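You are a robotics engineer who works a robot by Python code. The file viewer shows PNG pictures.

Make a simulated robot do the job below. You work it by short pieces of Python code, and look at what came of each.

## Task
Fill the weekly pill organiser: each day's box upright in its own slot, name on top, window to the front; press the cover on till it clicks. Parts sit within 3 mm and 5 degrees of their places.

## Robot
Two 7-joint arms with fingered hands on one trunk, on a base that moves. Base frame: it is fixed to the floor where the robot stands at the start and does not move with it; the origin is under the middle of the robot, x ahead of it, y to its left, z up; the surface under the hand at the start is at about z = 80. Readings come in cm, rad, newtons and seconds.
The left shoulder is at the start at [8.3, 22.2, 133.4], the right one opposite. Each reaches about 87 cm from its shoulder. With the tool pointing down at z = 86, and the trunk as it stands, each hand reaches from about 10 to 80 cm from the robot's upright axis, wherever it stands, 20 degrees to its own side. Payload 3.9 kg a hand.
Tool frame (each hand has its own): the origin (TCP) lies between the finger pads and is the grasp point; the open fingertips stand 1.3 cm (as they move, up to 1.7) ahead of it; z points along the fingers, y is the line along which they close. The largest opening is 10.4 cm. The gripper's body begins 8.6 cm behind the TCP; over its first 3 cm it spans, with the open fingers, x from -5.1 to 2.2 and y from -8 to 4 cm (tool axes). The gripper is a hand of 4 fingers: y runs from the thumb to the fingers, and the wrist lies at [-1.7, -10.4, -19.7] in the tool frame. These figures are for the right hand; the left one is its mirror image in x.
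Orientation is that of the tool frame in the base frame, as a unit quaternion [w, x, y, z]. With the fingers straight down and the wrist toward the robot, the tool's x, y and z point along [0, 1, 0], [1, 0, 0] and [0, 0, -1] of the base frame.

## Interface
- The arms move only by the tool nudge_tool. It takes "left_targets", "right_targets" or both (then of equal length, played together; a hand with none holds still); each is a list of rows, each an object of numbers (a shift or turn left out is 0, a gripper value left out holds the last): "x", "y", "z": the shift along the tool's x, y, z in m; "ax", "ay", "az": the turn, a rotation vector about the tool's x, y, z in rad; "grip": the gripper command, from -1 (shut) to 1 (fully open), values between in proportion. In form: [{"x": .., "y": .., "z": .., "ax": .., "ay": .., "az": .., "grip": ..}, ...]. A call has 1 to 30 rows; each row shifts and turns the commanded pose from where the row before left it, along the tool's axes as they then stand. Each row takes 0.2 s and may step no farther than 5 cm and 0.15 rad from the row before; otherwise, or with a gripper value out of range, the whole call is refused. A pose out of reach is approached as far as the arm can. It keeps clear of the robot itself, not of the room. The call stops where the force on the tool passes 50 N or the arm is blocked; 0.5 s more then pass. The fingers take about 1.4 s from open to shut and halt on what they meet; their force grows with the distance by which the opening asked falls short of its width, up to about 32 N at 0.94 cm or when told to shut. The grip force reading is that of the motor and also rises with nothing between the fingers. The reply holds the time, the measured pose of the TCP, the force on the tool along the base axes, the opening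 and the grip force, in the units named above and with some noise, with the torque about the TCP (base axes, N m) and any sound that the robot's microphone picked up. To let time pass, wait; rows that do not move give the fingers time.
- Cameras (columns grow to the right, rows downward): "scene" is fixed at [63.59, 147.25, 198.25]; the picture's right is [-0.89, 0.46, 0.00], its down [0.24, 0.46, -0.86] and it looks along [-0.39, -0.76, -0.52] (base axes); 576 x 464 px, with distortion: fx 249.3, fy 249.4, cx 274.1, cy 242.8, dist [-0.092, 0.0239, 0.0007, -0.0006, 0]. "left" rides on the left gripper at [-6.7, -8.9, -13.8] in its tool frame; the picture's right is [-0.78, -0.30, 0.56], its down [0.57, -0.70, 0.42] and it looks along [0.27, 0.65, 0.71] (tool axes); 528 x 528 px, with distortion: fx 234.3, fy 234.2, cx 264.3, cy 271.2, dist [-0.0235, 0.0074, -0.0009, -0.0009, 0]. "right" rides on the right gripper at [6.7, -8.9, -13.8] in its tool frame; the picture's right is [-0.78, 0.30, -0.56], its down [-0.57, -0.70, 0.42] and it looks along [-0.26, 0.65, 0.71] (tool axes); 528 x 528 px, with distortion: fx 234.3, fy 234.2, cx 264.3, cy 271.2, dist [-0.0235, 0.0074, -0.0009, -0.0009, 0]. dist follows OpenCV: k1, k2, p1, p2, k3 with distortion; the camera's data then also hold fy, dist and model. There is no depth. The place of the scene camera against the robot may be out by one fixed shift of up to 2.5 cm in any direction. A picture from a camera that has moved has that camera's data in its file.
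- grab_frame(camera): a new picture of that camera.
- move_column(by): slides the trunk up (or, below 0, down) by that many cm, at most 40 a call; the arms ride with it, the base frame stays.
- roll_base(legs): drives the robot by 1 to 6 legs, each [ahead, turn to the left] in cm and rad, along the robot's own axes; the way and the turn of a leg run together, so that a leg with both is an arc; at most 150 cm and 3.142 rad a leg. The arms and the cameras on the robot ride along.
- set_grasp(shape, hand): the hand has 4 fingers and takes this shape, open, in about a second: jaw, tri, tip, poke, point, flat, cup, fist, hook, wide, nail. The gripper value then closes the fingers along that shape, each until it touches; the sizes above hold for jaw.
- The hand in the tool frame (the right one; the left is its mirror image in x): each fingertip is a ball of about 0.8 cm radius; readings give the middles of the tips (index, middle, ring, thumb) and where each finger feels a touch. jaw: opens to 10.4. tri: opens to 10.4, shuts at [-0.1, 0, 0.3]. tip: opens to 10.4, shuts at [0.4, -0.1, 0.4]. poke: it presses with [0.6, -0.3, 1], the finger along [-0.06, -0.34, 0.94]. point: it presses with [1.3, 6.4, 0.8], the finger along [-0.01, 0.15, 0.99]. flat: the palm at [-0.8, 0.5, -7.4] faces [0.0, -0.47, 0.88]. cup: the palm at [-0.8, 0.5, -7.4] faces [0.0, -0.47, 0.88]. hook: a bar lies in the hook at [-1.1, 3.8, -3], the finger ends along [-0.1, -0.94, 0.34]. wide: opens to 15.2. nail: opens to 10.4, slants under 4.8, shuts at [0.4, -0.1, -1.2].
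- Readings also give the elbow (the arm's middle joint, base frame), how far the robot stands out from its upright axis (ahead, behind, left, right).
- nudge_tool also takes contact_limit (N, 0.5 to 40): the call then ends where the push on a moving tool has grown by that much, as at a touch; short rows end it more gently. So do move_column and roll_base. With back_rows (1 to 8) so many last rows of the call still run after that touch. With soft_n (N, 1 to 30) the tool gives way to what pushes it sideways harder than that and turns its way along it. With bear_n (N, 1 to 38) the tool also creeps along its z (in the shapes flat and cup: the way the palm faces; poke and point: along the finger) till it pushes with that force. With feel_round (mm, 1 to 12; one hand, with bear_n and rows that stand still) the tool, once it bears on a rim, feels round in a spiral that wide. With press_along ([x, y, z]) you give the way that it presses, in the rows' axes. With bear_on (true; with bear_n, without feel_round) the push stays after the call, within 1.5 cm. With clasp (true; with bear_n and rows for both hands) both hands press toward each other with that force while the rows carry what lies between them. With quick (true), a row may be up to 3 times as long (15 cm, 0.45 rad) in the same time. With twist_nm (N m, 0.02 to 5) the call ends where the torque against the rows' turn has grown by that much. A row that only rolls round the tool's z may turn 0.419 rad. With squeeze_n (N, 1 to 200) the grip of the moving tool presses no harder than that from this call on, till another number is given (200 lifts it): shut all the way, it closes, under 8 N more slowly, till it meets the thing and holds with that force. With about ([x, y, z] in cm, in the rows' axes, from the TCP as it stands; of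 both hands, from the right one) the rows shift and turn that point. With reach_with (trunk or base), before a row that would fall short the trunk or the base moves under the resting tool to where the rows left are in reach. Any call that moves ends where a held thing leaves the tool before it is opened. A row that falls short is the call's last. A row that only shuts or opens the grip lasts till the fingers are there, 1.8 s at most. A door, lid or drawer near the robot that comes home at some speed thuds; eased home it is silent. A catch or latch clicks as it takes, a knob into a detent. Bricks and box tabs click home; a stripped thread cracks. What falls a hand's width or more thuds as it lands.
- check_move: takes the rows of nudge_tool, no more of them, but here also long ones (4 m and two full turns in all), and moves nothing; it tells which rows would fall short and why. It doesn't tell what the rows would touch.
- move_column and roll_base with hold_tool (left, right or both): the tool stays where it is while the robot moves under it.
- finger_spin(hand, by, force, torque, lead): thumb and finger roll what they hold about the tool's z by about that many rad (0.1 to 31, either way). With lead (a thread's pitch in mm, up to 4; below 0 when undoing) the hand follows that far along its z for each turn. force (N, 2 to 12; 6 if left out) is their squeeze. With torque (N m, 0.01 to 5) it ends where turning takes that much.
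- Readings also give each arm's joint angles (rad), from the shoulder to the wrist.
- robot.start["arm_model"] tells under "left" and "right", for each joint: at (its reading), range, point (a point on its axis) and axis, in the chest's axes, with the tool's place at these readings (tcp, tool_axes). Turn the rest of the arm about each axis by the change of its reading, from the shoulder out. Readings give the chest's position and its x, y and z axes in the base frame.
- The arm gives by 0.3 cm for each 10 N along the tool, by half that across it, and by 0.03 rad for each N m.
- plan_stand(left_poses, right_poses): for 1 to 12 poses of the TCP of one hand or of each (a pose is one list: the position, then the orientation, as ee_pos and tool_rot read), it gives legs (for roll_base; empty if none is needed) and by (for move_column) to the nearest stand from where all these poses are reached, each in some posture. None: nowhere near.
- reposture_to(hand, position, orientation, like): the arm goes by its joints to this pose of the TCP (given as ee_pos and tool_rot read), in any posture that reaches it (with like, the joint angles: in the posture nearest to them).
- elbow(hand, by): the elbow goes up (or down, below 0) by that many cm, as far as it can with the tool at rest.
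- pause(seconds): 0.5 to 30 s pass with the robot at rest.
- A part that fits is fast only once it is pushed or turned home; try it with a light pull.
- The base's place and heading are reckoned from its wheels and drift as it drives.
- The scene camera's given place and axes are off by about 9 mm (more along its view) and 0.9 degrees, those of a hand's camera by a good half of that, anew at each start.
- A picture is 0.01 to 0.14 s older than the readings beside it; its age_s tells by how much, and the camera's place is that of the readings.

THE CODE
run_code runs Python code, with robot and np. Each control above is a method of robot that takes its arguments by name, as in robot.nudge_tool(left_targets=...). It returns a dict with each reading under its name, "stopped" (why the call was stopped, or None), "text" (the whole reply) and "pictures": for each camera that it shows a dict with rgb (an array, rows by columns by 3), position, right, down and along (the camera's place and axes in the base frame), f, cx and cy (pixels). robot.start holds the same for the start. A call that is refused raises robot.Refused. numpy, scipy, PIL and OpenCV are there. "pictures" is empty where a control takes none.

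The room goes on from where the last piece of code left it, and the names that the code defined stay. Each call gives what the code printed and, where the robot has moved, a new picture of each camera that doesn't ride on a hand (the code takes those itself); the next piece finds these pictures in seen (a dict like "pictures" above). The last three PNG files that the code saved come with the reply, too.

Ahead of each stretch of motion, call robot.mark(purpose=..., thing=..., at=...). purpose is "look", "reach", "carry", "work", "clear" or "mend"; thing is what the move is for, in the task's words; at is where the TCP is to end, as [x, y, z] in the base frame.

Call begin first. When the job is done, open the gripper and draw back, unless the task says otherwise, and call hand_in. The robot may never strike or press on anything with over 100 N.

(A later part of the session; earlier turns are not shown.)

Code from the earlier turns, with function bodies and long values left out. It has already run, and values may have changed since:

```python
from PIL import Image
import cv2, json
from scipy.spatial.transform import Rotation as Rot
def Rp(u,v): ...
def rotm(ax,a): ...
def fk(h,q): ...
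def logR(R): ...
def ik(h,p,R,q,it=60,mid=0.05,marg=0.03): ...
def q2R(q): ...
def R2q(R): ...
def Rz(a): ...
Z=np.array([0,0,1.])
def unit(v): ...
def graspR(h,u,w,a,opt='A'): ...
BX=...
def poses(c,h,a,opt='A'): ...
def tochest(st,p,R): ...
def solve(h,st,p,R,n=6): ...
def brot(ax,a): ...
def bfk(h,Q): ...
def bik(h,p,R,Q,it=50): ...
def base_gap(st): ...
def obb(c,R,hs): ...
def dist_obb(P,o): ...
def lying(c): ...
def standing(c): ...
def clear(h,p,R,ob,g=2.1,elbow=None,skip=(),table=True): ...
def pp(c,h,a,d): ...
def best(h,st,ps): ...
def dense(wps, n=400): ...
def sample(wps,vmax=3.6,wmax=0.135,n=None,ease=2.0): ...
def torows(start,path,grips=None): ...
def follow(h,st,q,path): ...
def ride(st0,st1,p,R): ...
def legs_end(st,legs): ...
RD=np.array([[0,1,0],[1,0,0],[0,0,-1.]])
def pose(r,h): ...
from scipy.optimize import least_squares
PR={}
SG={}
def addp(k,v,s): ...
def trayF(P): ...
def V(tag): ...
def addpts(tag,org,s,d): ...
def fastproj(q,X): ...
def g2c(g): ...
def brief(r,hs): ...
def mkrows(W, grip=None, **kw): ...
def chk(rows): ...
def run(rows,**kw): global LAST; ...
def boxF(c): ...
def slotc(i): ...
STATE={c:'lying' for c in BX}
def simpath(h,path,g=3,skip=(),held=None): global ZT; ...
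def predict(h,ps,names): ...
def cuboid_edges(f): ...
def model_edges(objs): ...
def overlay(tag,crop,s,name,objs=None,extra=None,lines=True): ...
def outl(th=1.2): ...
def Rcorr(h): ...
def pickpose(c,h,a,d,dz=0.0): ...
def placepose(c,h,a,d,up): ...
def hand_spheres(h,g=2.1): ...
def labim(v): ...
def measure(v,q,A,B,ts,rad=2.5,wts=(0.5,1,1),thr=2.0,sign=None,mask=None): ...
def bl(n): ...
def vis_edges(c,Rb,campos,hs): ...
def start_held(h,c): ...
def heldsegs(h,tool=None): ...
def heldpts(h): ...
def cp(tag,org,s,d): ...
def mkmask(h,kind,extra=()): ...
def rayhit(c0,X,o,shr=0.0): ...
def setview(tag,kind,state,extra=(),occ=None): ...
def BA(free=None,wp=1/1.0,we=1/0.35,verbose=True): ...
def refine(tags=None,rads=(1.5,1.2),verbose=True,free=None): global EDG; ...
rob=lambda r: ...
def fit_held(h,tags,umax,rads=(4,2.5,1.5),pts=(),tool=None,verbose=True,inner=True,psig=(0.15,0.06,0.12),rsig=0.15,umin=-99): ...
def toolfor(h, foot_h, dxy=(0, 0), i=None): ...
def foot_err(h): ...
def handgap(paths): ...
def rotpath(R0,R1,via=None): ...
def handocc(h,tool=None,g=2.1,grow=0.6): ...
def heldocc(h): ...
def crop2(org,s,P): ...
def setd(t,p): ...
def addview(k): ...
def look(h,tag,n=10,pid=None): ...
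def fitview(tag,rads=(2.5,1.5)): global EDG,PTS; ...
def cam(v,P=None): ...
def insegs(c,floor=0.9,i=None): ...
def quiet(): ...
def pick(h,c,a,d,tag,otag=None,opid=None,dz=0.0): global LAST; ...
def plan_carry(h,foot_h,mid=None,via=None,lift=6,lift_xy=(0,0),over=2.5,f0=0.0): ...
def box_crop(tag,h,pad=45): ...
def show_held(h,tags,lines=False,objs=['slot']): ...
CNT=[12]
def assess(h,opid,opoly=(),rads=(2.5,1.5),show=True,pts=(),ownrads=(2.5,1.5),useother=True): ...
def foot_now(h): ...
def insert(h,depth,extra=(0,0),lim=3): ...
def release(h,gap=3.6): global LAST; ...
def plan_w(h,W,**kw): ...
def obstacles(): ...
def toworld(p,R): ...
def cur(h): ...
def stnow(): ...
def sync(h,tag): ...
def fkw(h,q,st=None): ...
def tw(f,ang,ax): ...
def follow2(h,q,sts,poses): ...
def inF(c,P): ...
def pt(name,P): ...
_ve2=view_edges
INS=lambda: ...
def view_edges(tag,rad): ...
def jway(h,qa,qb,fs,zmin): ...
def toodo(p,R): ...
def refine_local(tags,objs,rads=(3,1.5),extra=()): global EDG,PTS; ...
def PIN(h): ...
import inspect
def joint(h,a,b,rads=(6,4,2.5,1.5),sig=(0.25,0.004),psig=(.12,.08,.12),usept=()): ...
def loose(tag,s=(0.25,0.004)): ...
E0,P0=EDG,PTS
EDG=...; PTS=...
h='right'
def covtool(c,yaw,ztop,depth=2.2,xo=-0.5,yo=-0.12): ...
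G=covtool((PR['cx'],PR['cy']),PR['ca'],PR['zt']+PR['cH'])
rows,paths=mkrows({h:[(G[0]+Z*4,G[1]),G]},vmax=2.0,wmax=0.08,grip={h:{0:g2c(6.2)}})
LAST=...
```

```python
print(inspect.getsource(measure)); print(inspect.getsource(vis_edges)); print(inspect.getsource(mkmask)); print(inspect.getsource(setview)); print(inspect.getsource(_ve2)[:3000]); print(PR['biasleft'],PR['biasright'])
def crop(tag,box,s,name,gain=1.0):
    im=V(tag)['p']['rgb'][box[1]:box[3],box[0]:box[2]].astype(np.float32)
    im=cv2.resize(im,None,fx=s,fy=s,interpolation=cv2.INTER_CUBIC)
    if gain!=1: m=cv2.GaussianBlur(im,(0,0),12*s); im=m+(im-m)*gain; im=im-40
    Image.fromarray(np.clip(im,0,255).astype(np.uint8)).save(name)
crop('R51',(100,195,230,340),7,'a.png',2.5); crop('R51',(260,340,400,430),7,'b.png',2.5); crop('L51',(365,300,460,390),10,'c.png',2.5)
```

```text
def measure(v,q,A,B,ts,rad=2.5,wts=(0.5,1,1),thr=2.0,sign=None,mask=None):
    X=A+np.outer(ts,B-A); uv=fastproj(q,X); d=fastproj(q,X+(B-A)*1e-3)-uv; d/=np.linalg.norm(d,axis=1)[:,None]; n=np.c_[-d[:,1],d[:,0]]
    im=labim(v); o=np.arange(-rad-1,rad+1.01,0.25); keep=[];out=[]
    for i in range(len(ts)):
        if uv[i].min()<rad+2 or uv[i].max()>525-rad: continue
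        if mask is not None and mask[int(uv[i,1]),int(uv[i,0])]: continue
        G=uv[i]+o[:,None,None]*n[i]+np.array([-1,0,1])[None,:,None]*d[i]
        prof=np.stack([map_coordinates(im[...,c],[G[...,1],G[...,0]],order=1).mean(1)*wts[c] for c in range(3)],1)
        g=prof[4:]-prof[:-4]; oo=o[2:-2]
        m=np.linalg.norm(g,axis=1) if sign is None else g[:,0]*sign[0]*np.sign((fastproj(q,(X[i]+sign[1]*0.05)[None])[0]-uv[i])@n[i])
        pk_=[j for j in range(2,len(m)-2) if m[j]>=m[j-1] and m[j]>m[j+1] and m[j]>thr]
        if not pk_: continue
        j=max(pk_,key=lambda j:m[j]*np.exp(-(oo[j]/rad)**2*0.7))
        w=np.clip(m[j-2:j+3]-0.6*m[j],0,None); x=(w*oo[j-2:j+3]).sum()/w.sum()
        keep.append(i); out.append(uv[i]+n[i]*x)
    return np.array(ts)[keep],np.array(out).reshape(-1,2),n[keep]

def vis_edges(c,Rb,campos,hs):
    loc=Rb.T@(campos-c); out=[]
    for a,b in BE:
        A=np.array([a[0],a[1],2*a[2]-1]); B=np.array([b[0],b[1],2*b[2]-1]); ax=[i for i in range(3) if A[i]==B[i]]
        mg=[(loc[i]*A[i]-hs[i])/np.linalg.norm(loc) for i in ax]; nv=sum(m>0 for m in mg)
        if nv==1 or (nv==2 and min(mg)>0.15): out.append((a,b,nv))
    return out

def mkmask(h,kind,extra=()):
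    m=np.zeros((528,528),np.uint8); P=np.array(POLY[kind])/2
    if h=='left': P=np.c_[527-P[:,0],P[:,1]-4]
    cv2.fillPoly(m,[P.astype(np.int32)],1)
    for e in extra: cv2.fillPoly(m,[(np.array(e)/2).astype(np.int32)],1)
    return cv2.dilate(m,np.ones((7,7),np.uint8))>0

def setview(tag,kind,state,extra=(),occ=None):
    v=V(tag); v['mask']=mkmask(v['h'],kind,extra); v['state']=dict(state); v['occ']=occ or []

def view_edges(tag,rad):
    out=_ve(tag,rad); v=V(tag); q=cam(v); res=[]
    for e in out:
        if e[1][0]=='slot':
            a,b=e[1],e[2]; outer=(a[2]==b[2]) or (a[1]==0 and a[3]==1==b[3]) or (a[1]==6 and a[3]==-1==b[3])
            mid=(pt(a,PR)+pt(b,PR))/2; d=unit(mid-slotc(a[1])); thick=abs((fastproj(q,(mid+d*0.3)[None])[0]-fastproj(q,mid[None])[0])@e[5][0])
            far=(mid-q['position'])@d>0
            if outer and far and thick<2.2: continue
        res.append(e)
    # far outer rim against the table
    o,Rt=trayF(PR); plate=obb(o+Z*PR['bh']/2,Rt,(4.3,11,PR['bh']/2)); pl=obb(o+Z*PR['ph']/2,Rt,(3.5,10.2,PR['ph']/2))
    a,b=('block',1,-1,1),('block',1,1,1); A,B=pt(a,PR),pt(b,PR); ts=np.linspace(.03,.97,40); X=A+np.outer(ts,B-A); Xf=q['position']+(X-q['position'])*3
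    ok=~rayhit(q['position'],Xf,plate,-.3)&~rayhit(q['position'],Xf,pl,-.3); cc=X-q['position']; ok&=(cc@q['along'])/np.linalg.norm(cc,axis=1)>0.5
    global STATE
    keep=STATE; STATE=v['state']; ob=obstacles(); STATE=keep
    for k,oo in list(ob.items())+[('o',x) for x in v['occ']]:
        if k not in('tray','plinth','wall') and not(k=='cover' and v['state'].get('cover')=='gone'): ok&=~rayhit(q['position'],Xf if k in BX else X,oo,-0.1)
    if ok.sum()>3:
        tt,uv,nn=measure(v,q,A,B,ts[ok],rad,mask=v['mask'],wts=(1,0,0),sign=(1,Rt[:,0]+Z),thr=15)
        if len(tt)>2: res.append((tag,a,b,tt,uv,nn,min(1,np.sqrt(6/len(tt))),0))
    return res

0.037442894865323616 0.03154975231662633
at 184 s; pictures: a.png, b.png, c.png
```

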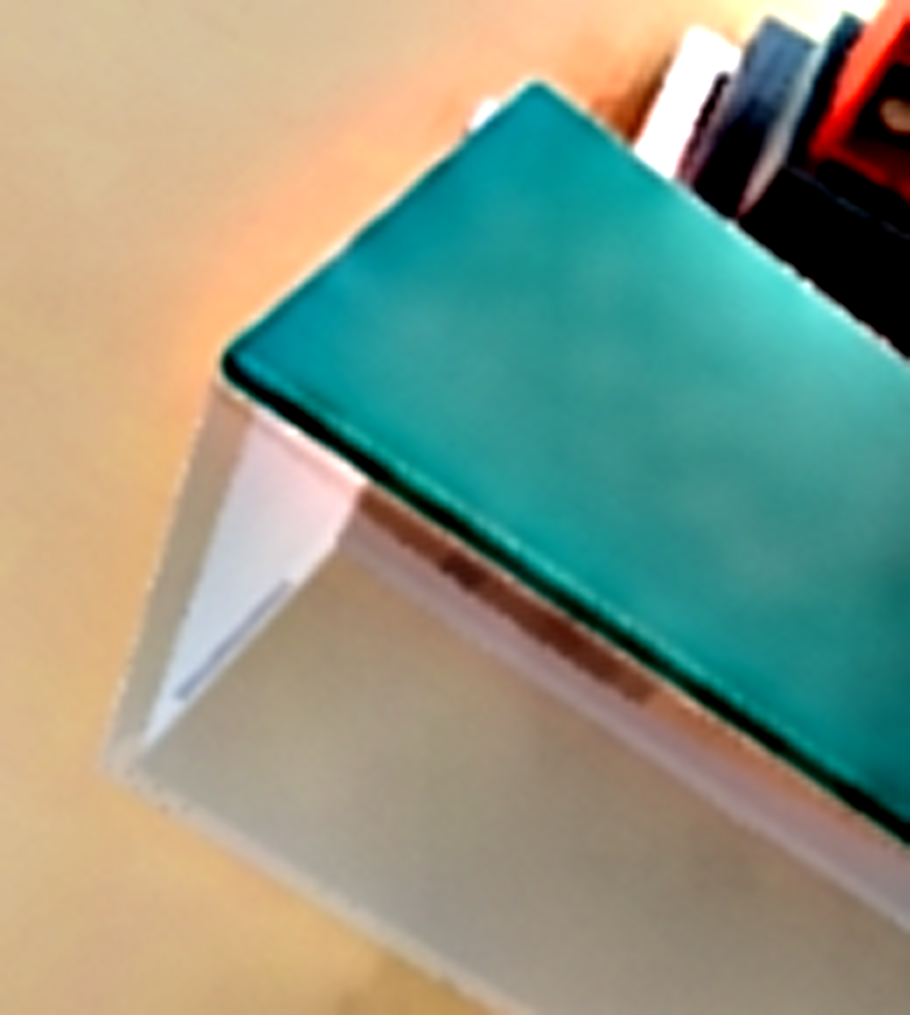

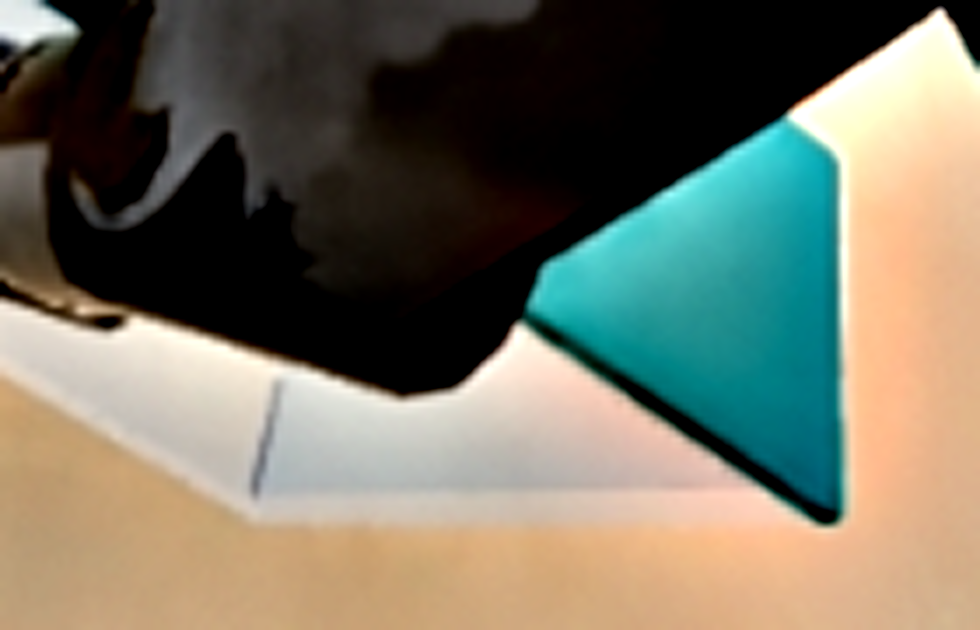

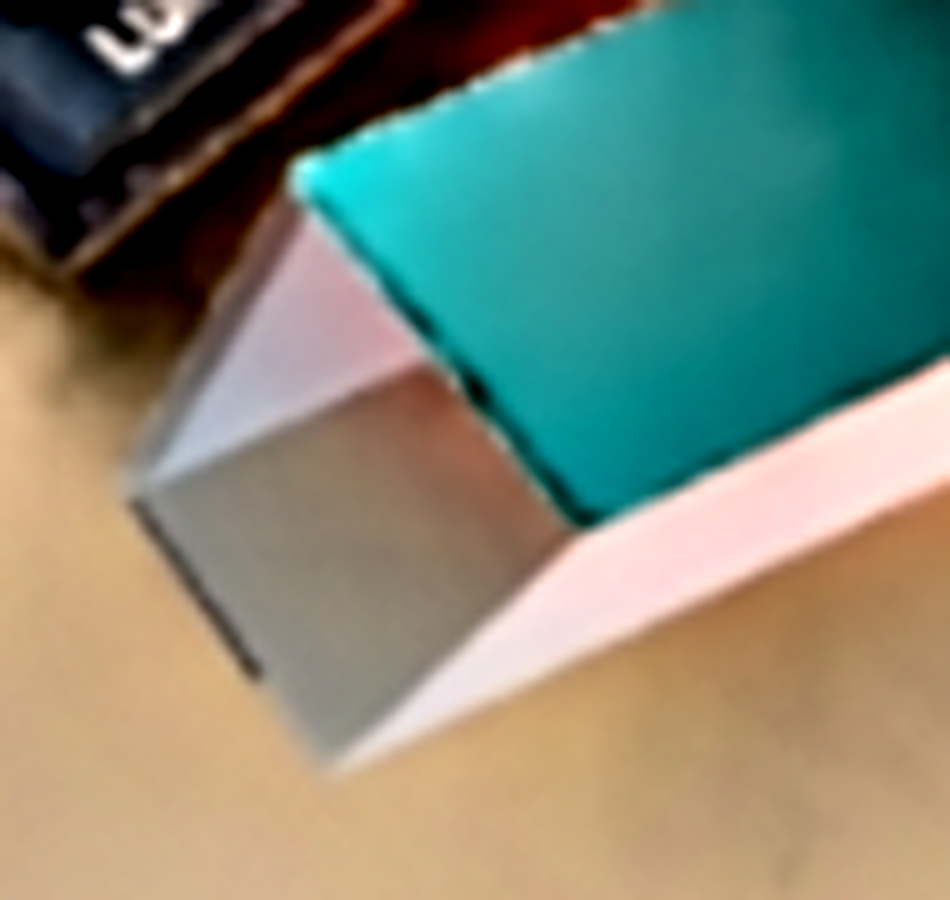

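```python
STATE['cover']='gone'
CD=dict(W=3.96,L=19.17,H=8.975,t=0.25)
COV={}
def cpt(n,D=None):
    D=D or CD; z={0:0,1:D['H'],2:D['H']-D['t']}[n[2]]; return np.array([n[0]*D['W']/2,n[1]*D['L']/2,z])
def covw():
    p,R=cur('right'); return p+R@COV['c'],R@COV['R']
def cov_edges(cw,Rw,campos):
    loc=Rw.T@(campos-cw); vis={(0,1):loc[0]>CD['W']/2,(0,-1):loc[0]<-CD['W']/2,(1,1):loc[1]>CD['L']/2,(1,-1):loc[1]<-CD['L']/2}; E=[]
    for (ax,s),v in vis.items():
        mk=(lambda k,z:(s,k,z)) if ax==0 else (lambda k,z:(k,s,z))
        if v: E.append((mk(-1,2),mk(1,2),'teal')); E.append((mk(-1,0),mk(1,0),'glass'))
        else: E.append((mk(-1,1),mk(1,1),'top'))
    for a in(-1,1):
        for b in(-1,1):
            if vis[(0,a)]!=vis[(1,b)]: E.append(((a,b,0),(a,b,2),'glass'))
    return E
JAWP=[(715,690),(725,645),(810,630),(860,590),(900,505),(785,425),(865,325),(990,260),(1030,225),(1200,250),(1584,500),(1584,1190),(1200,660),(1110,685),(1010,745),(1000,785),(960,802),(830,772),(720,735)]
def jawmask():
    m=np.zeros((528,528),np.uint8); cv2.fillPoly(m,[(np.array(JAWP)/3+[0,130]).astype(np.int32)],1); return cv2.dilate(m,np.ones((7,7),np.uint8))>0
def polymask(polys,base=None):
    m=np.zeros((528,528),np.uint8) if base is None else base.astype(np.uint8)
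    for P in polys: cv2.fillPoly(m,[np.array(P).astype(np.int32)],1)
    return m>0
def coverr():
    cw,Rw=covw(); o,Rt=trayF(PR); d=Rt.T@(cw-o); w=Rt.T@logR(Rw@Rt.T)
    print('cover rim centre (tray axes)',d.round(2),'over block',round(d[2]-PR['th'],2),'over plinth',round(d[2]-PR['ph'],2),'tilt deg',np.degrees(w).round(2)); return d,w
def covfit(a,b,rads=(6,4,2.5,1.5),sig=(0.25,0.004),csig=(0.3,0.03),dims=False,useb=True,static=True,verbose=True,skip=()):
    h='right'; v=V(a); keys=[f'v{a}_{i}' for i in range(6)]; c0,R0=COV['c'].copy(),COV['R'].copy(); pin=R0.T@(np.array([-.5,-.15,.35])-c0); D0=dict(CD); DK=['W','L','H','t']
    def bp(x):
        Rb=R0@Rot.from_rotvec(x[3:6]).as_matrix(); return c0+R0@pin+R0@x[:3]-Rb@pin,Rb
    def setv(x):
        PR.update(zip(keys,map(float,x[6:12]))); sync(h,a)
        if dims: CD.update({k:D0[k]+x[12+i] for i,k in enumerate(DK)})
        return cur(h)
    x=np.r_[np.zeros(6),[PR[k] for k in keys],np.zeros(4 if dims else 0)]; qb=cam(V(b)); v0=x[6:12].copy()
    for rad in rads:
        p,R=setv(x); c,Rb=bp(x); cw=p+R@c; Rw=R@Rb; M=[]
        v['occ']=[obb(cw+Rw@[0,0,CD['H']-.15],Rw,(CD['W']/2+.1,CD['L']/2+.1,.25))]; v['state']=dict(STATE); v['mask']=jawmask()
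        E=[e for e in view_edges(a,min(rad,3)) if e[1][0]!='cover'] if static else []
        for t in ((a,b) if useb else (a,)):
            q=cam(V(t))
            for e0,e1,kind in cov_edges(cw,Rw,q['position']):
                if (t[0],e0,e1) in skip: continue
                A,B=cw+Rw@cpt(e0),cw+Rw@cpt(e1); ln=np.linalg.norm(np.diff(fastproj(q,np.array([A,B])),axis=0))
                if ln<7: continue
                ts=np.linspace(3.5/ln,1-3.5/ln,max(2,int(ln/2.5)))
                tt,uv,nn=measure(V(t),q,A,B,ts,rad,mask=V(t)['mask'] if t==a else V(t).get('hmask'),wts=(0.35,1,1),thr=(1.5 if kind=='glass' else 6))
                if len(tt)>2:
                    X=A+np.outer(tt,B-A); mid=cw+Rw@[0,0,CD['H']/2]; sg=np.sign(((fastproj(q,X+(mid-X)*0.05)-fastproj(q,X))*nn).sum(1)); nn=-nn*sg[:,None]
                    M.append((t,e0,e1,tt,uv,nn,min(1,np.sqrt(8/len(tt)))*(0.7 if kind=='glass' else 1),kind))
        EX=[(pt(e[1],PR)+np.outer(e[3],pt(e[2],PR)-pt(e[1],PR)),e[4],e[5],e[6]*(0.4 if e[1][0][0]=='I' else 1),e[7]) for e in E]
        def res(x,split=False):
            p,R=setv(x); c,Rb=bp(x); qa=cam(v); out=[]; sp=[]
            for t,e0,e1,tt,uv,nn,w,kind in M:
                Xl=cpt(e0)+np.outer(tt,cpt(e1)-cpt(e0)); X=p+(c+Xl@Rb.T)@R.T; q=qa if t==a else qb
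                r=((fastproj(q,X)-uv)*nn).sum(1)
                if kind=='top': r=r-0.03*234/((X-q['position'])@q['along'])
                out.append(rob(r/0.3)*w); sp.append((t,e0,e1,len(r),round(float(np.median(r)),2),round(float(np.median(np.abs(r-np.median(r)))),2)))
            for (X,uv,nn,w,sil),e in zip(EX,E):
                r=((fastproj(qa,X)-uv)*nn).sum(1)+sil*PR['bias'+h]; out.append(rob(r/0.35)*w); sp.append((e[1][0],len(r),round(float(np.median(r)),2)))
            if split: return sp
            out.append(x[:3]/csig[0]); out.append(x[3:6]/csig[1]); out.append((x[6:9]-v0[:3])/sig[0]); out.append(x[9:12]/sig[1])
            if dims: out.append(x[12:]/np.array([.05,.05,.05,.1]))
            return np.concatenate(out)
        s=least_squares(res,x,x_scale=[.1]*3+[.01]*3+[.1]*3+[.003]*3+[.05]*(4 if dims else 0)); x=s.x
    if verbose:
        sp=res(x,True)
        for r in sp:
            if len(r)>3: print('  ',r)
        print('  ',[r for r in sp if len(r)==3])
    setv(x); COV['c'],COV['R']=bp(x); COV['M']=M; print('view',x[6:12].round(3),'in-hand change',x[:3].round(2),np.degrees(x[3:6]).round(2),{k:round(CD[k],3) for k in CD}); return coverr()
def covsegs(cw=None,Rw=None):
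    if cw is None: cw,Rw=covw()
    S=[((a,b,0),(a,b,1)) for a in(-1,1) for b in(-1,1)]+[((a,-1,z),(a,1,z)) for a in(-1,1) for z in(0,1)]+[((-1,b,z),(1,b,z)) for b in(-1,1) for z in(0,1)]
    return [(cw+Rw@cpt(a),cw+Rw@cpt(b)) for a,b in S]
sync('right','R51'); p,R=cur('right'); COV['c']=R.T@(np.array([PR['cx']+0.08,PR['cy'],PR['zt']])-p); COV['R']=R.T@Rz(PR['ca']-0.02)
V('L51')['hmask']=polymask([[(430,295),(435,255),(490,210),(528,200),(528,265),(490,280)],[(485,325),(528,305),(528,345),(490,342)]],mkmask('left','mid'))
covfit('R51','L51',dims=True)
print('table frame', covw()[0].round(2), np.degrees(logR(covw()[1])).round(2), COV['c'].round(2))
overlay('R51',(90,130,400,440),4,'a.png',objs=['plinth'],extra=covsegs()); overlay('L51',(360,250,528,400),6,'b.png',objs=[],extra=covsegs())
```

```text
('R51', (1, -1, 1), (1, 1, 1), 34, 0.02, 0.1)
   ('R51', (-1, -1, 2), (-1, 1, 2), 79, -0.01, 0.02)
   ('R51', (-1, -1, 0), (-1, 1, 0), 85, 0.01, 0.02)
   ('R51', (-1, 1, 1), (1, 1, 1), 24, -0.06, 0.03)
   ('R51', (-1, -1, 1), (1, -1, 1), 21, 0.05, 0.02)
   ('R51', (-1, -1, 0), (-1, -1, 2), 31, -0.03, 0.02)
   ('R51', (-1, 1, 0), (-1, 1, 2), 23, 0.02, 0.2)
   ('L51', (1, -1, 1), (1, 1, 1), 20, -0.07, 0.02)
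   ('L51', (-1, -1, 2), (-1, 1, 2), 43, -0.02, 0.02)
   ('L51', (-1, -1, 0), (-1, 1, 0), 40, 0.02, 0.01)
   ('L51', (-1, 1, 2), (1, 1, 2), 18, 0.0, 0.01)
   ('L51', (-1, 1, 0), (1, 1, 0), 14, -0.23, 0.02)
   ('L51', (1, 1, 0), (1, 1, 2), 14, 0.01, 0.08)
   [('Ired', 9, -0.23), ('Ired', 17, 0.25), ('Iorange', 8, -0.16), ('Iyellow', 7, -0.18), ('Igreen', 3, 0.03), ('plinth', 2, -0.52)]
view [ 0.113  0.093 -0.128  0.001  0.001 -0.   ] in-hand change [ 0.02  0.07 -0.18] [-0.13 -0.17 -0.62] {'W': np.float64(4.047), 'L': np.float64(19.17), 'H': np.float64(8.991), 't': np.float64(0.254)}
cover rim centre (tray axes) [-10.49   3.21  -0.14] over block -4.91 over plinth -2.58 tilt deg [ -0.     0.05 -13.49]
table frame [ 60.68 -18.55  79.99] [  0.     0.05 -21.71] [-0.4  -0.21  7.07]
at 184 s; pictures: a.png, b.png
```

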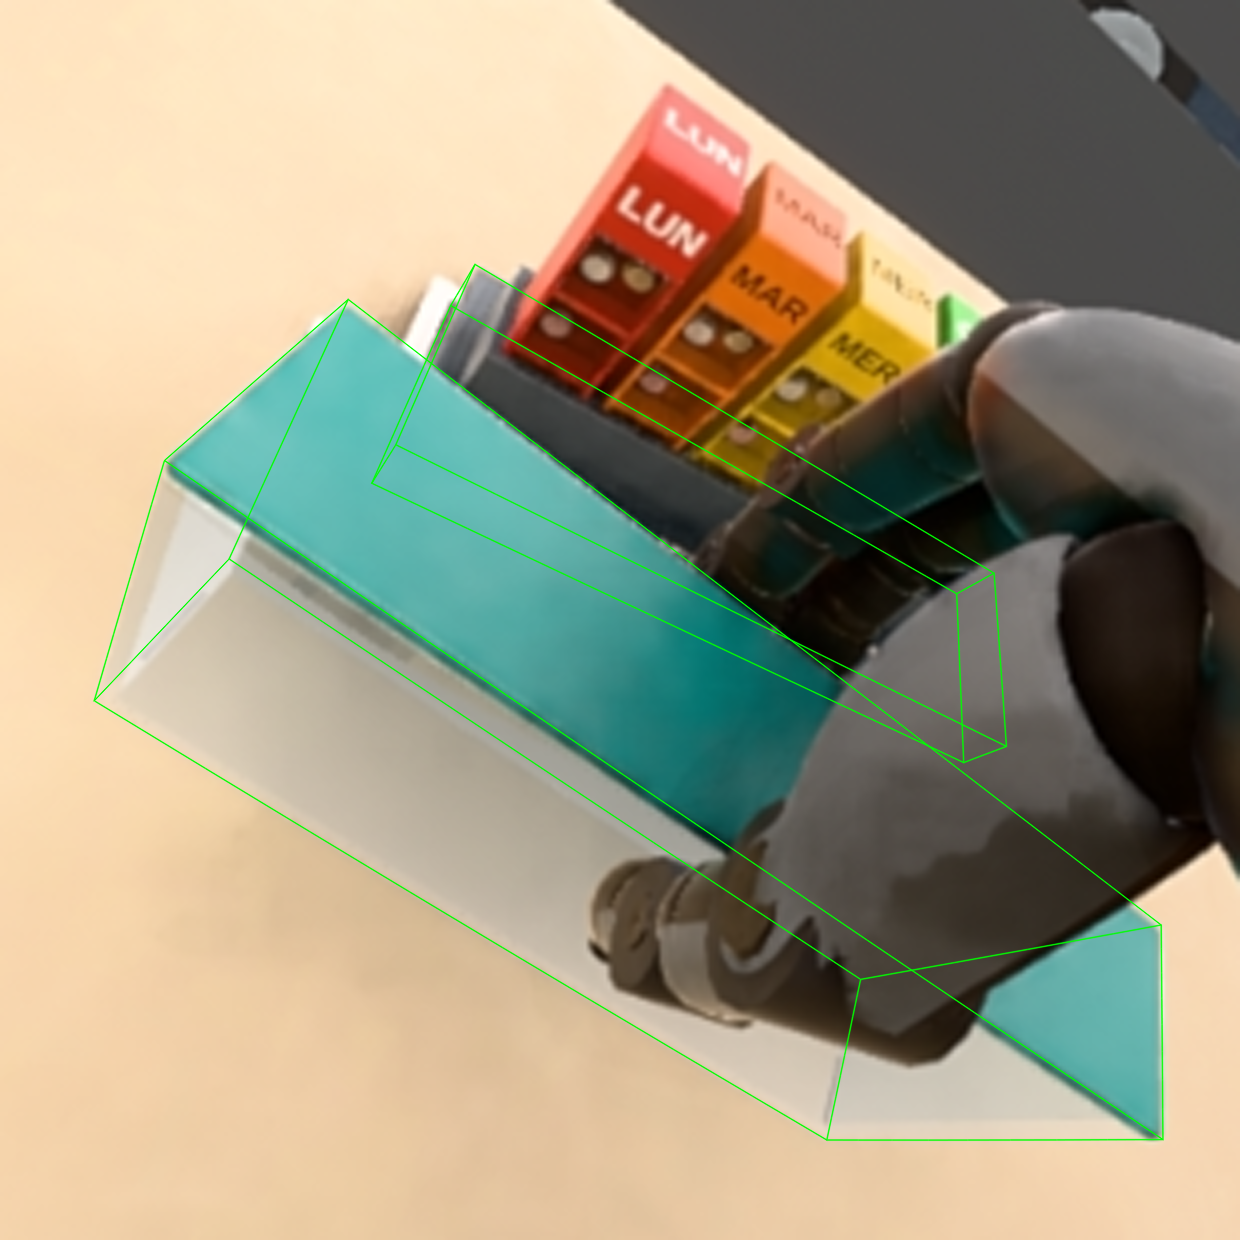

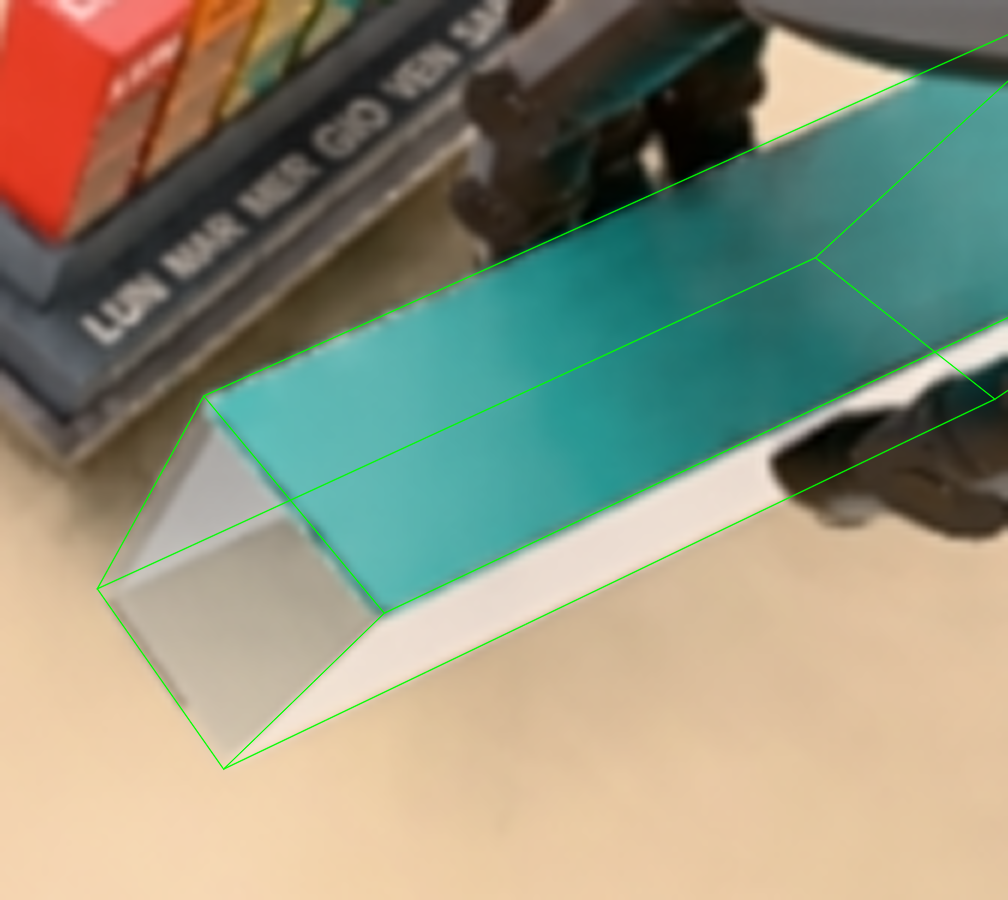

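```python
CD['W']=4.02
def covfor(z,dxy=(0,0),w=(0,0,0)):
    o,Rt=trayF(PR); Rw=Rt@Rot.from_rotvec(w).as_matrix(); cw=o+Rt@np.array([dxy[0],dxy[1],z]); R=Rw@COV['R'].T; return cw-R@COV['c'],R
h='right'; p0,R0=cur(h); tg=covfor(11.7); rp=rotpath(R0,tg[1]); print(p0.round(2),tg[0].round(2))
W=[(p0+[0.2,0,6],rp(.1)),(p0*.7+tg[0]*.3+Z*(tg[0][2]-p0[2])*.7+Z*0.6,rp(.55)),(tg[0]*.8+p0*.2+Z*(tg[0][2]-p0[2])*.2+Z*1.3,rp(.95)),tg]
rows,paths=mkrows({h:W},vmax=3.0,wmax=0.1)
CP=np.array([COV['c']+COV['R']@np.array([a*2.02,b*9.6,z]) for a in(-1,0,1) for b in np.linspace(-1,1,41) for z in np.linspace(0,9,10)])
ob=obstacles(); ob.pop('cover'); print('dist',[round(min(float(dist_obb(p+CP@R.T,o).min()) for o in ob.values()),1) for p,R in paths[h]])
pl,Rl=cur('left'); S=hand_spheres('left',4.4); PL=pl+S[:,:3]@Rl.T
print('left gap',min((np.linalg.norm((p+CP@R.T)[:,None]-PL[None],axis=2)-S[:,3]).min() for p,R in paths[h])); handgap(paths)
if chk(rows):
    robot.mark(purpose='carry',thing='cover',at=tg[0].round(1).tolist())
    run(rows); print(LAST['right_fingertips'])
    look('right','R52'); look('left','L52',pid='L37'); CNT[0]=52
    for i in range(6): PR[f'vR52_{i}']=PR[f'vR51_{i}']
    sync(h,'R52'); coverr()
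    overlay('R52',(90,130,400,440),4,'a.png',objs=['plinth','block'],extra=covsegs(),lines=False); overlay('L52',(280,40,528,370),4,'b.png',objs=['plinth'],extra=covsegs(),lines=False)
```

```text
[ 61.   -18.25  87.05] [ 70.83 -22.86  98.9 ]
dist [3.3, 3.3, 3.9, 5.4, 4.7, 3.4, 2.2, 2.1, 1.2, 0.9]
left gap 10.502146663935076
hand gap 12.6 at 4
CHECK 10 rows: every row is in reach
t 186.2 stopped: None
  right pos [71.1, -22.83, 98.99] F [-0.1, 0.5, -0.2] gap 3.1 gf 22.4 tips [0.94, 2.28, 0.38] [0.0, -2.77, 0.35] q [0.96, 0.42, -0.99, 1.37, 0.5, -1.19, 0.97] elb [30.28, -41.68, 116.49]
  > right_touch: [[0.9, 1.76, 0.47], [-1.09, 1.86, 0.41], [-3.13, 1.77, 0.12], [0.04, -2.22, 0.29]]
  > right joints allow a turn about the tool's z of: [1.222, -1.396]
[[0.94, 2.28, 0.38], [-1.12, 2.31, 0.4], [-3.11, 2.38, 0.09], [0.0, -2.77, 0.35]]
cover rim centre (tray axes) [-0.05  0.07 11.58] over block 6.82 over plinth 9.14 tilt deg [ 0.2   0.35 -0.18]
at 186 s; pictures: scene, a.png, b.png
```

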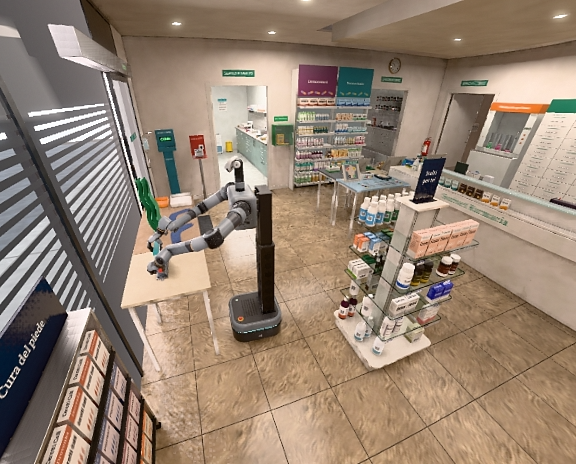

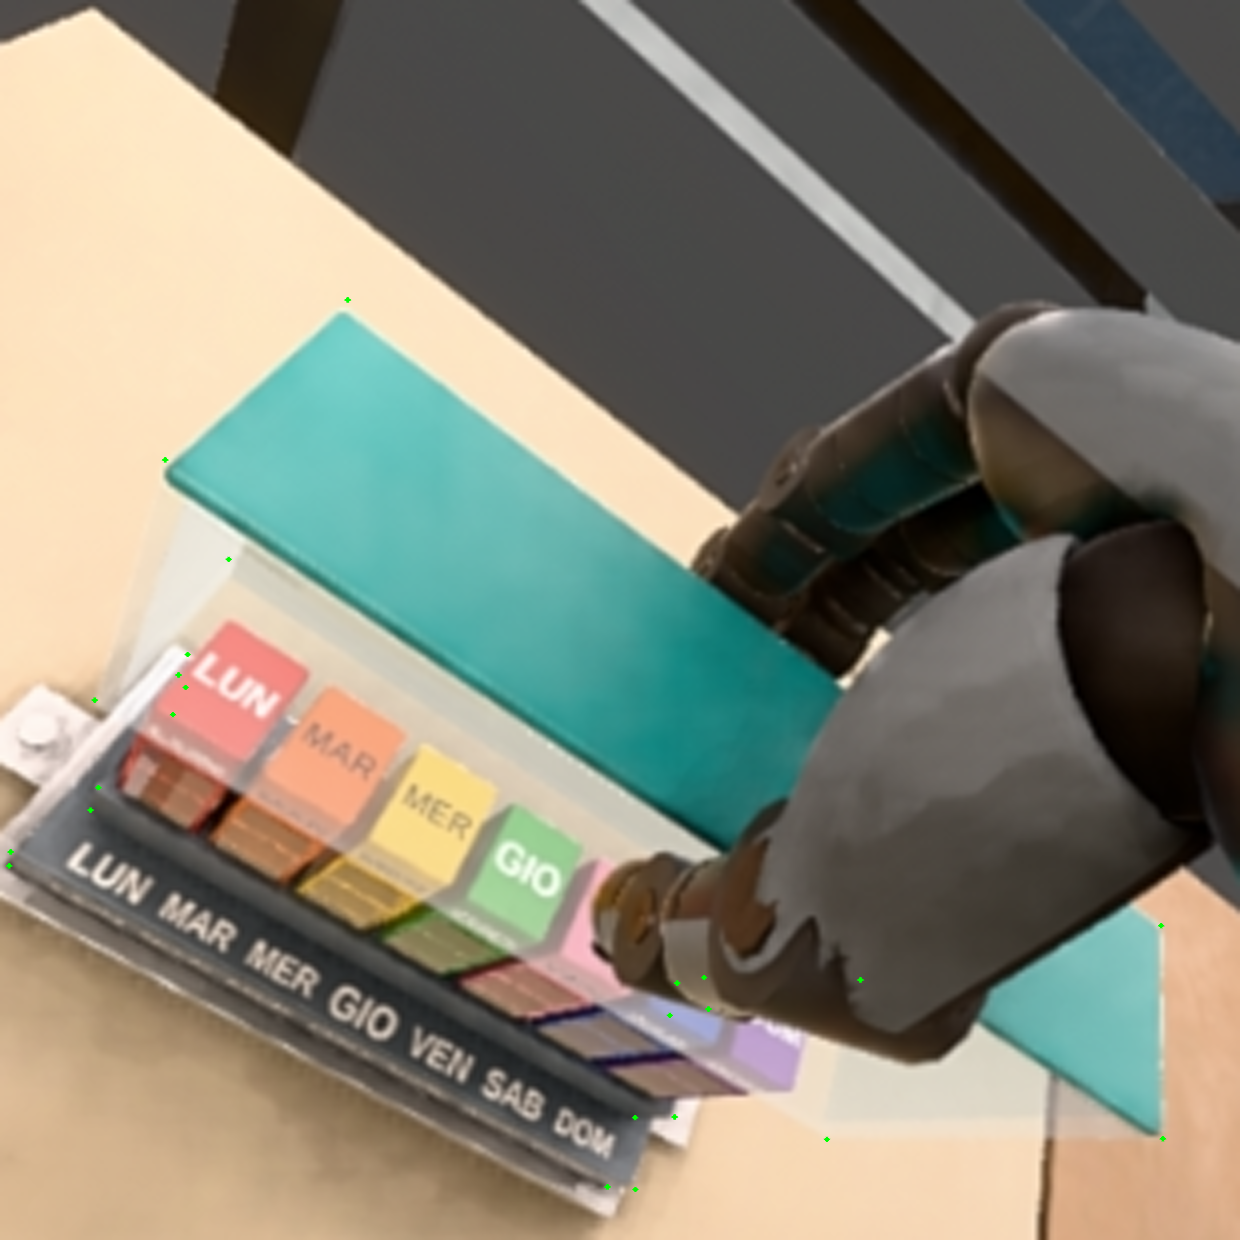

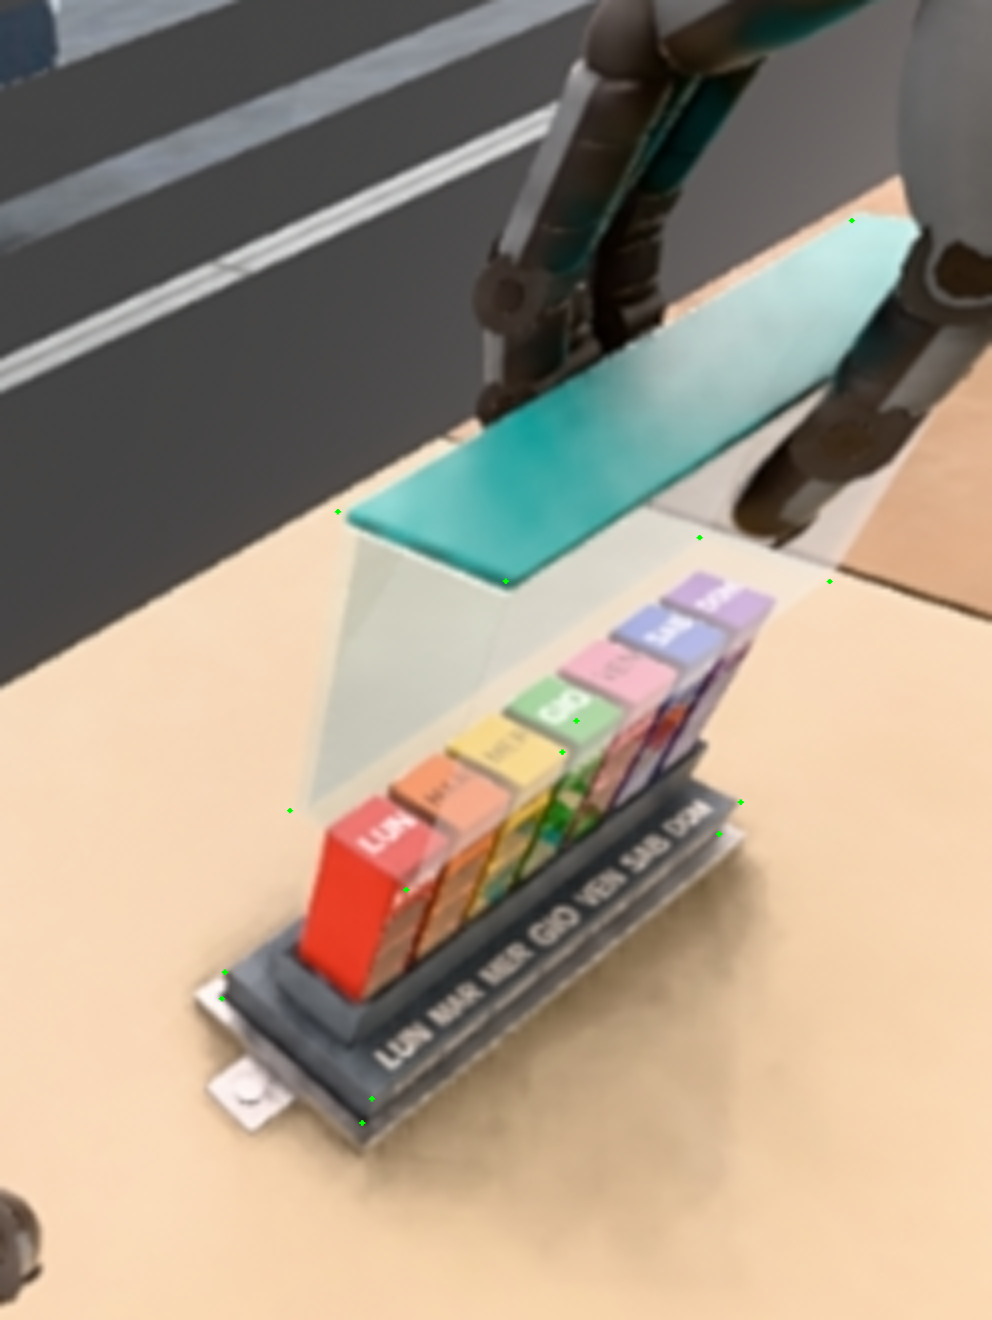

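```python
def m4(P,org,s): return np.array(P)/s+org
V('L52')['hmask']=polymask([m4([(465,440),(470,260),(590,0),(780,0),(680,200),(675,335)],(280,40),4),m4([(720,500),(830,370),(905,240),(890,0),(992,0),(992,360),(880,490),(780,560)],(280,40),4)],mkmask('left','mid'))
covfit('R52','L52',rads=(5,3,2,1.5))
overlay('R52',(80,190,400,450),4,'a.png',objs=['plinth','block'],extra=covsegs()); overlay('L52',(320,80,528,340),5,'b.png',objs=[],extra=covsegs())
```

```text
('R52', (1, -1, 1), (1, 1, 1), 34, 0.06, 0.04)
   ('R52', (-1, -1, 2), (-1, 1, 2), 79, -0.03, 0.15)
   ('R52', (-1, -1, 0), (-1, 1, 0), 82, 0.13, 0.15)
   ('R52', (-1, 1, 1), (1, 1, 1), 24, -0.03, 0.03)
   ('R52', (-1, -1, 1), (1, -1, 1), 21, -0.14, 0.22)
   ('R52', (-1, -1, 0), (-1, -1, 2), 31, 0.04, 0.04)
   ('R52', (-1, 1, 0), (-1, 1, 2), 21, -0.21, 0.2)
   ('L52', (1, -1, 1), (1, 1, 1), 34, 0.16, 0.03)
   ('L52', (-1, -1, 2), (-1, 1, 2), 32, -0.02, 0.18)
   ('L52', (-1, -1, 0), (-1, 1, 0), 47, -0.03, 0.21)
   ('L52', (-1, 1, 2), (1, 1, 2), 18, 0.0, 0.01)
   ('L52', (-1, 1, 0), (1, 1, 0), 14, -0.25, 0.25)
   ('L52', (-1, -1, 1), (1, -1, 1), 5, -0.07, 0.19)
   ('L52', (-1, -1, 0), (-1, -1, 2), 11, 0.21, 0.03)
   ('L52', (1, 1, 0), (1, 1, 2), 26, 0.04, 0.21)
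   [('Ired', 7, 0.25), ('Ired', 8, -0.29), ('Ired', 6, -0.42), ('Ired', 9, -0.19), ('Iorange', 7, -0.03), ('Iorange', 7, 0.05), ('Iyellow', 7, -0.51), ('Igreen', 7, -0.24), ('Ipurple', 9, 0.08), ('Ipurple', 2, 0.41), ('plinth', 9, -1.36), ('plinth', 2, 0.61), ('plinth', 12, 0.83)]
view [ 0.02   0.062 -0.003  0.    -0.003  0.001] in-hand change [-0.03 -0.02 -0.04] [-0.37  0.06  0.28] {'W': 4.02, 'L': np.float64(19.17), 'H': np.float64(8.991), 't': np.float64(0.254)}
cover rim centre (tray axes) [-0.09 -0.03 11.71] over block 6.94 over plinth 9.26 tilt deg [-0.18  0.21  0.16]
at 186 s; pictures: a.png, b.png
```

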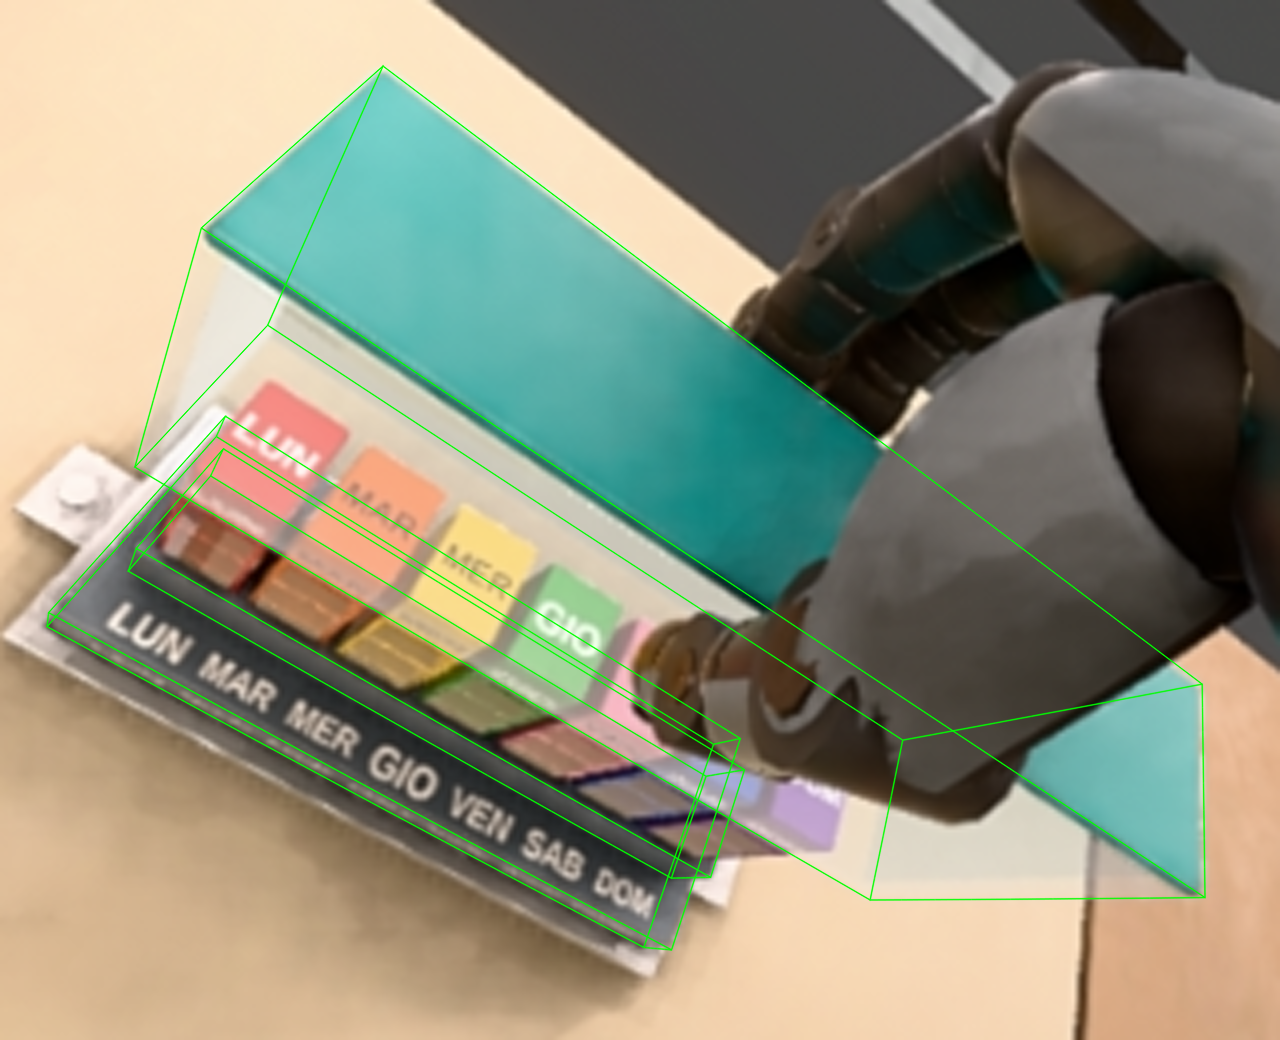

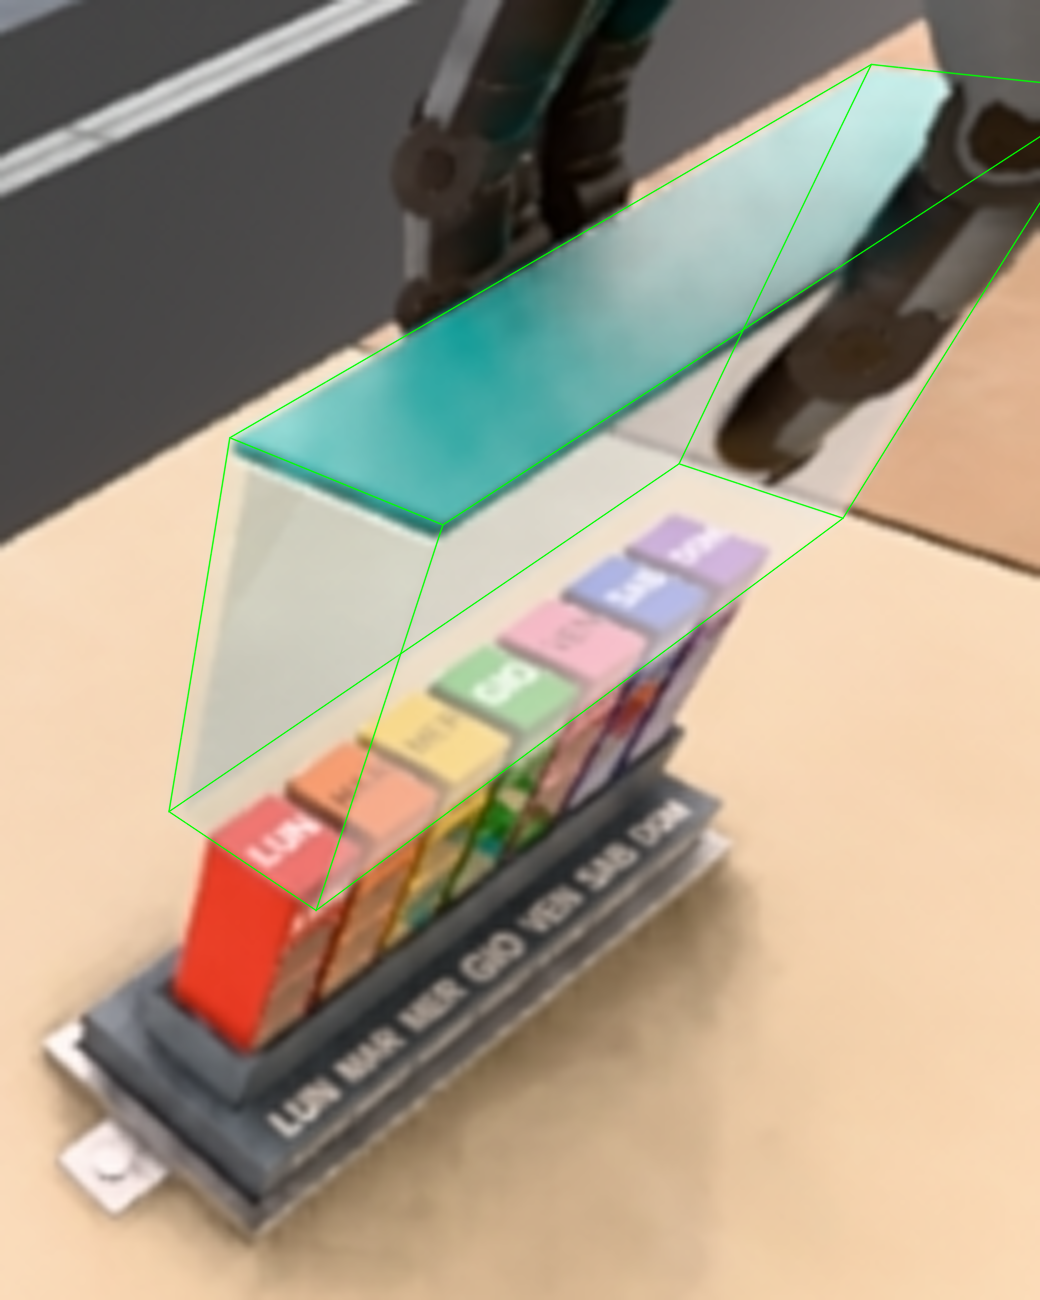

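```python
h='right'; p,R=cur(h)
zs=[11.6,11.3,10.9,10.4,9.8,9.1,8.4,7.7,7.0,6.4,5.9,5.5,5.25,5.15]
path=[covfor(z) for z in zs]; rows={h+'_targets':torows((p,R),path)}
if chk(rows):
    robot.mark(purpose='carry',thing='cover onto the organiser',at=path[-1][0].round(1).tolist())
    run(rows,contact_limit=3); print(LAST['right_fingertips']); coverr()
    look('right','R53'); look('left','L53',pid='L37'); CNT[0]=53
    for i in range(6): PR[f'vR53_{i}']=PR[f'vR52_{i}']
    sync(h,'R53'); coverr()
    overlay('R53',(80,190,400,450),4,'a.png',objs=['plinth','block'],extra=covsegs(),lines=False); overlay('L53',(300,80,528,350),5,'b.png',objs=['plinth','block'],extra=covsegs(),lines=False)
```

```text
CHECK 14 rows: every row is in reach
t 189.6 stopped: None
  right pos [71.14, -22.91, 92.44] F [0.0, 0.0, -0.4] gap 3.1 gf 21.8 tips [0.94, 2.28, 0.38] [0.0, -2.77, 0.35] q [0.9, 0.36, -1.04, 1.23, 0.42, -1.06, 1.0] elb [29.59, -40.1, 114.58]
  > right_touch: [[0.88, 1.81, 0.38], [-0.97, 1.75, 0.41], [-3.2, 1.7, 0.1], [0.07, -2.22, 0.31]]
  > right joints allow a turn about the tool's z of: [1.047, -1.222]
[[0.94, 2.28, 0.38], [-1.12, 2.31, 0.4], [-3.11, 2.38, 0.09], [0.0, -2.77, 0.35]]
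cover rim centre (tray axes) [-0.18 -0.15  5.21] over block 0.44 over plinth 2.77 tilt deg [-0.17  0.32  0.1 ]
cover rim centre (tray axes) [-0.11 -0.08  5.24] over block 0.48 over plinth 2.8 tilt deg [-0.13  0.11  0.1 ]
at 190 s; pictures: scene, a.png, b.png
```

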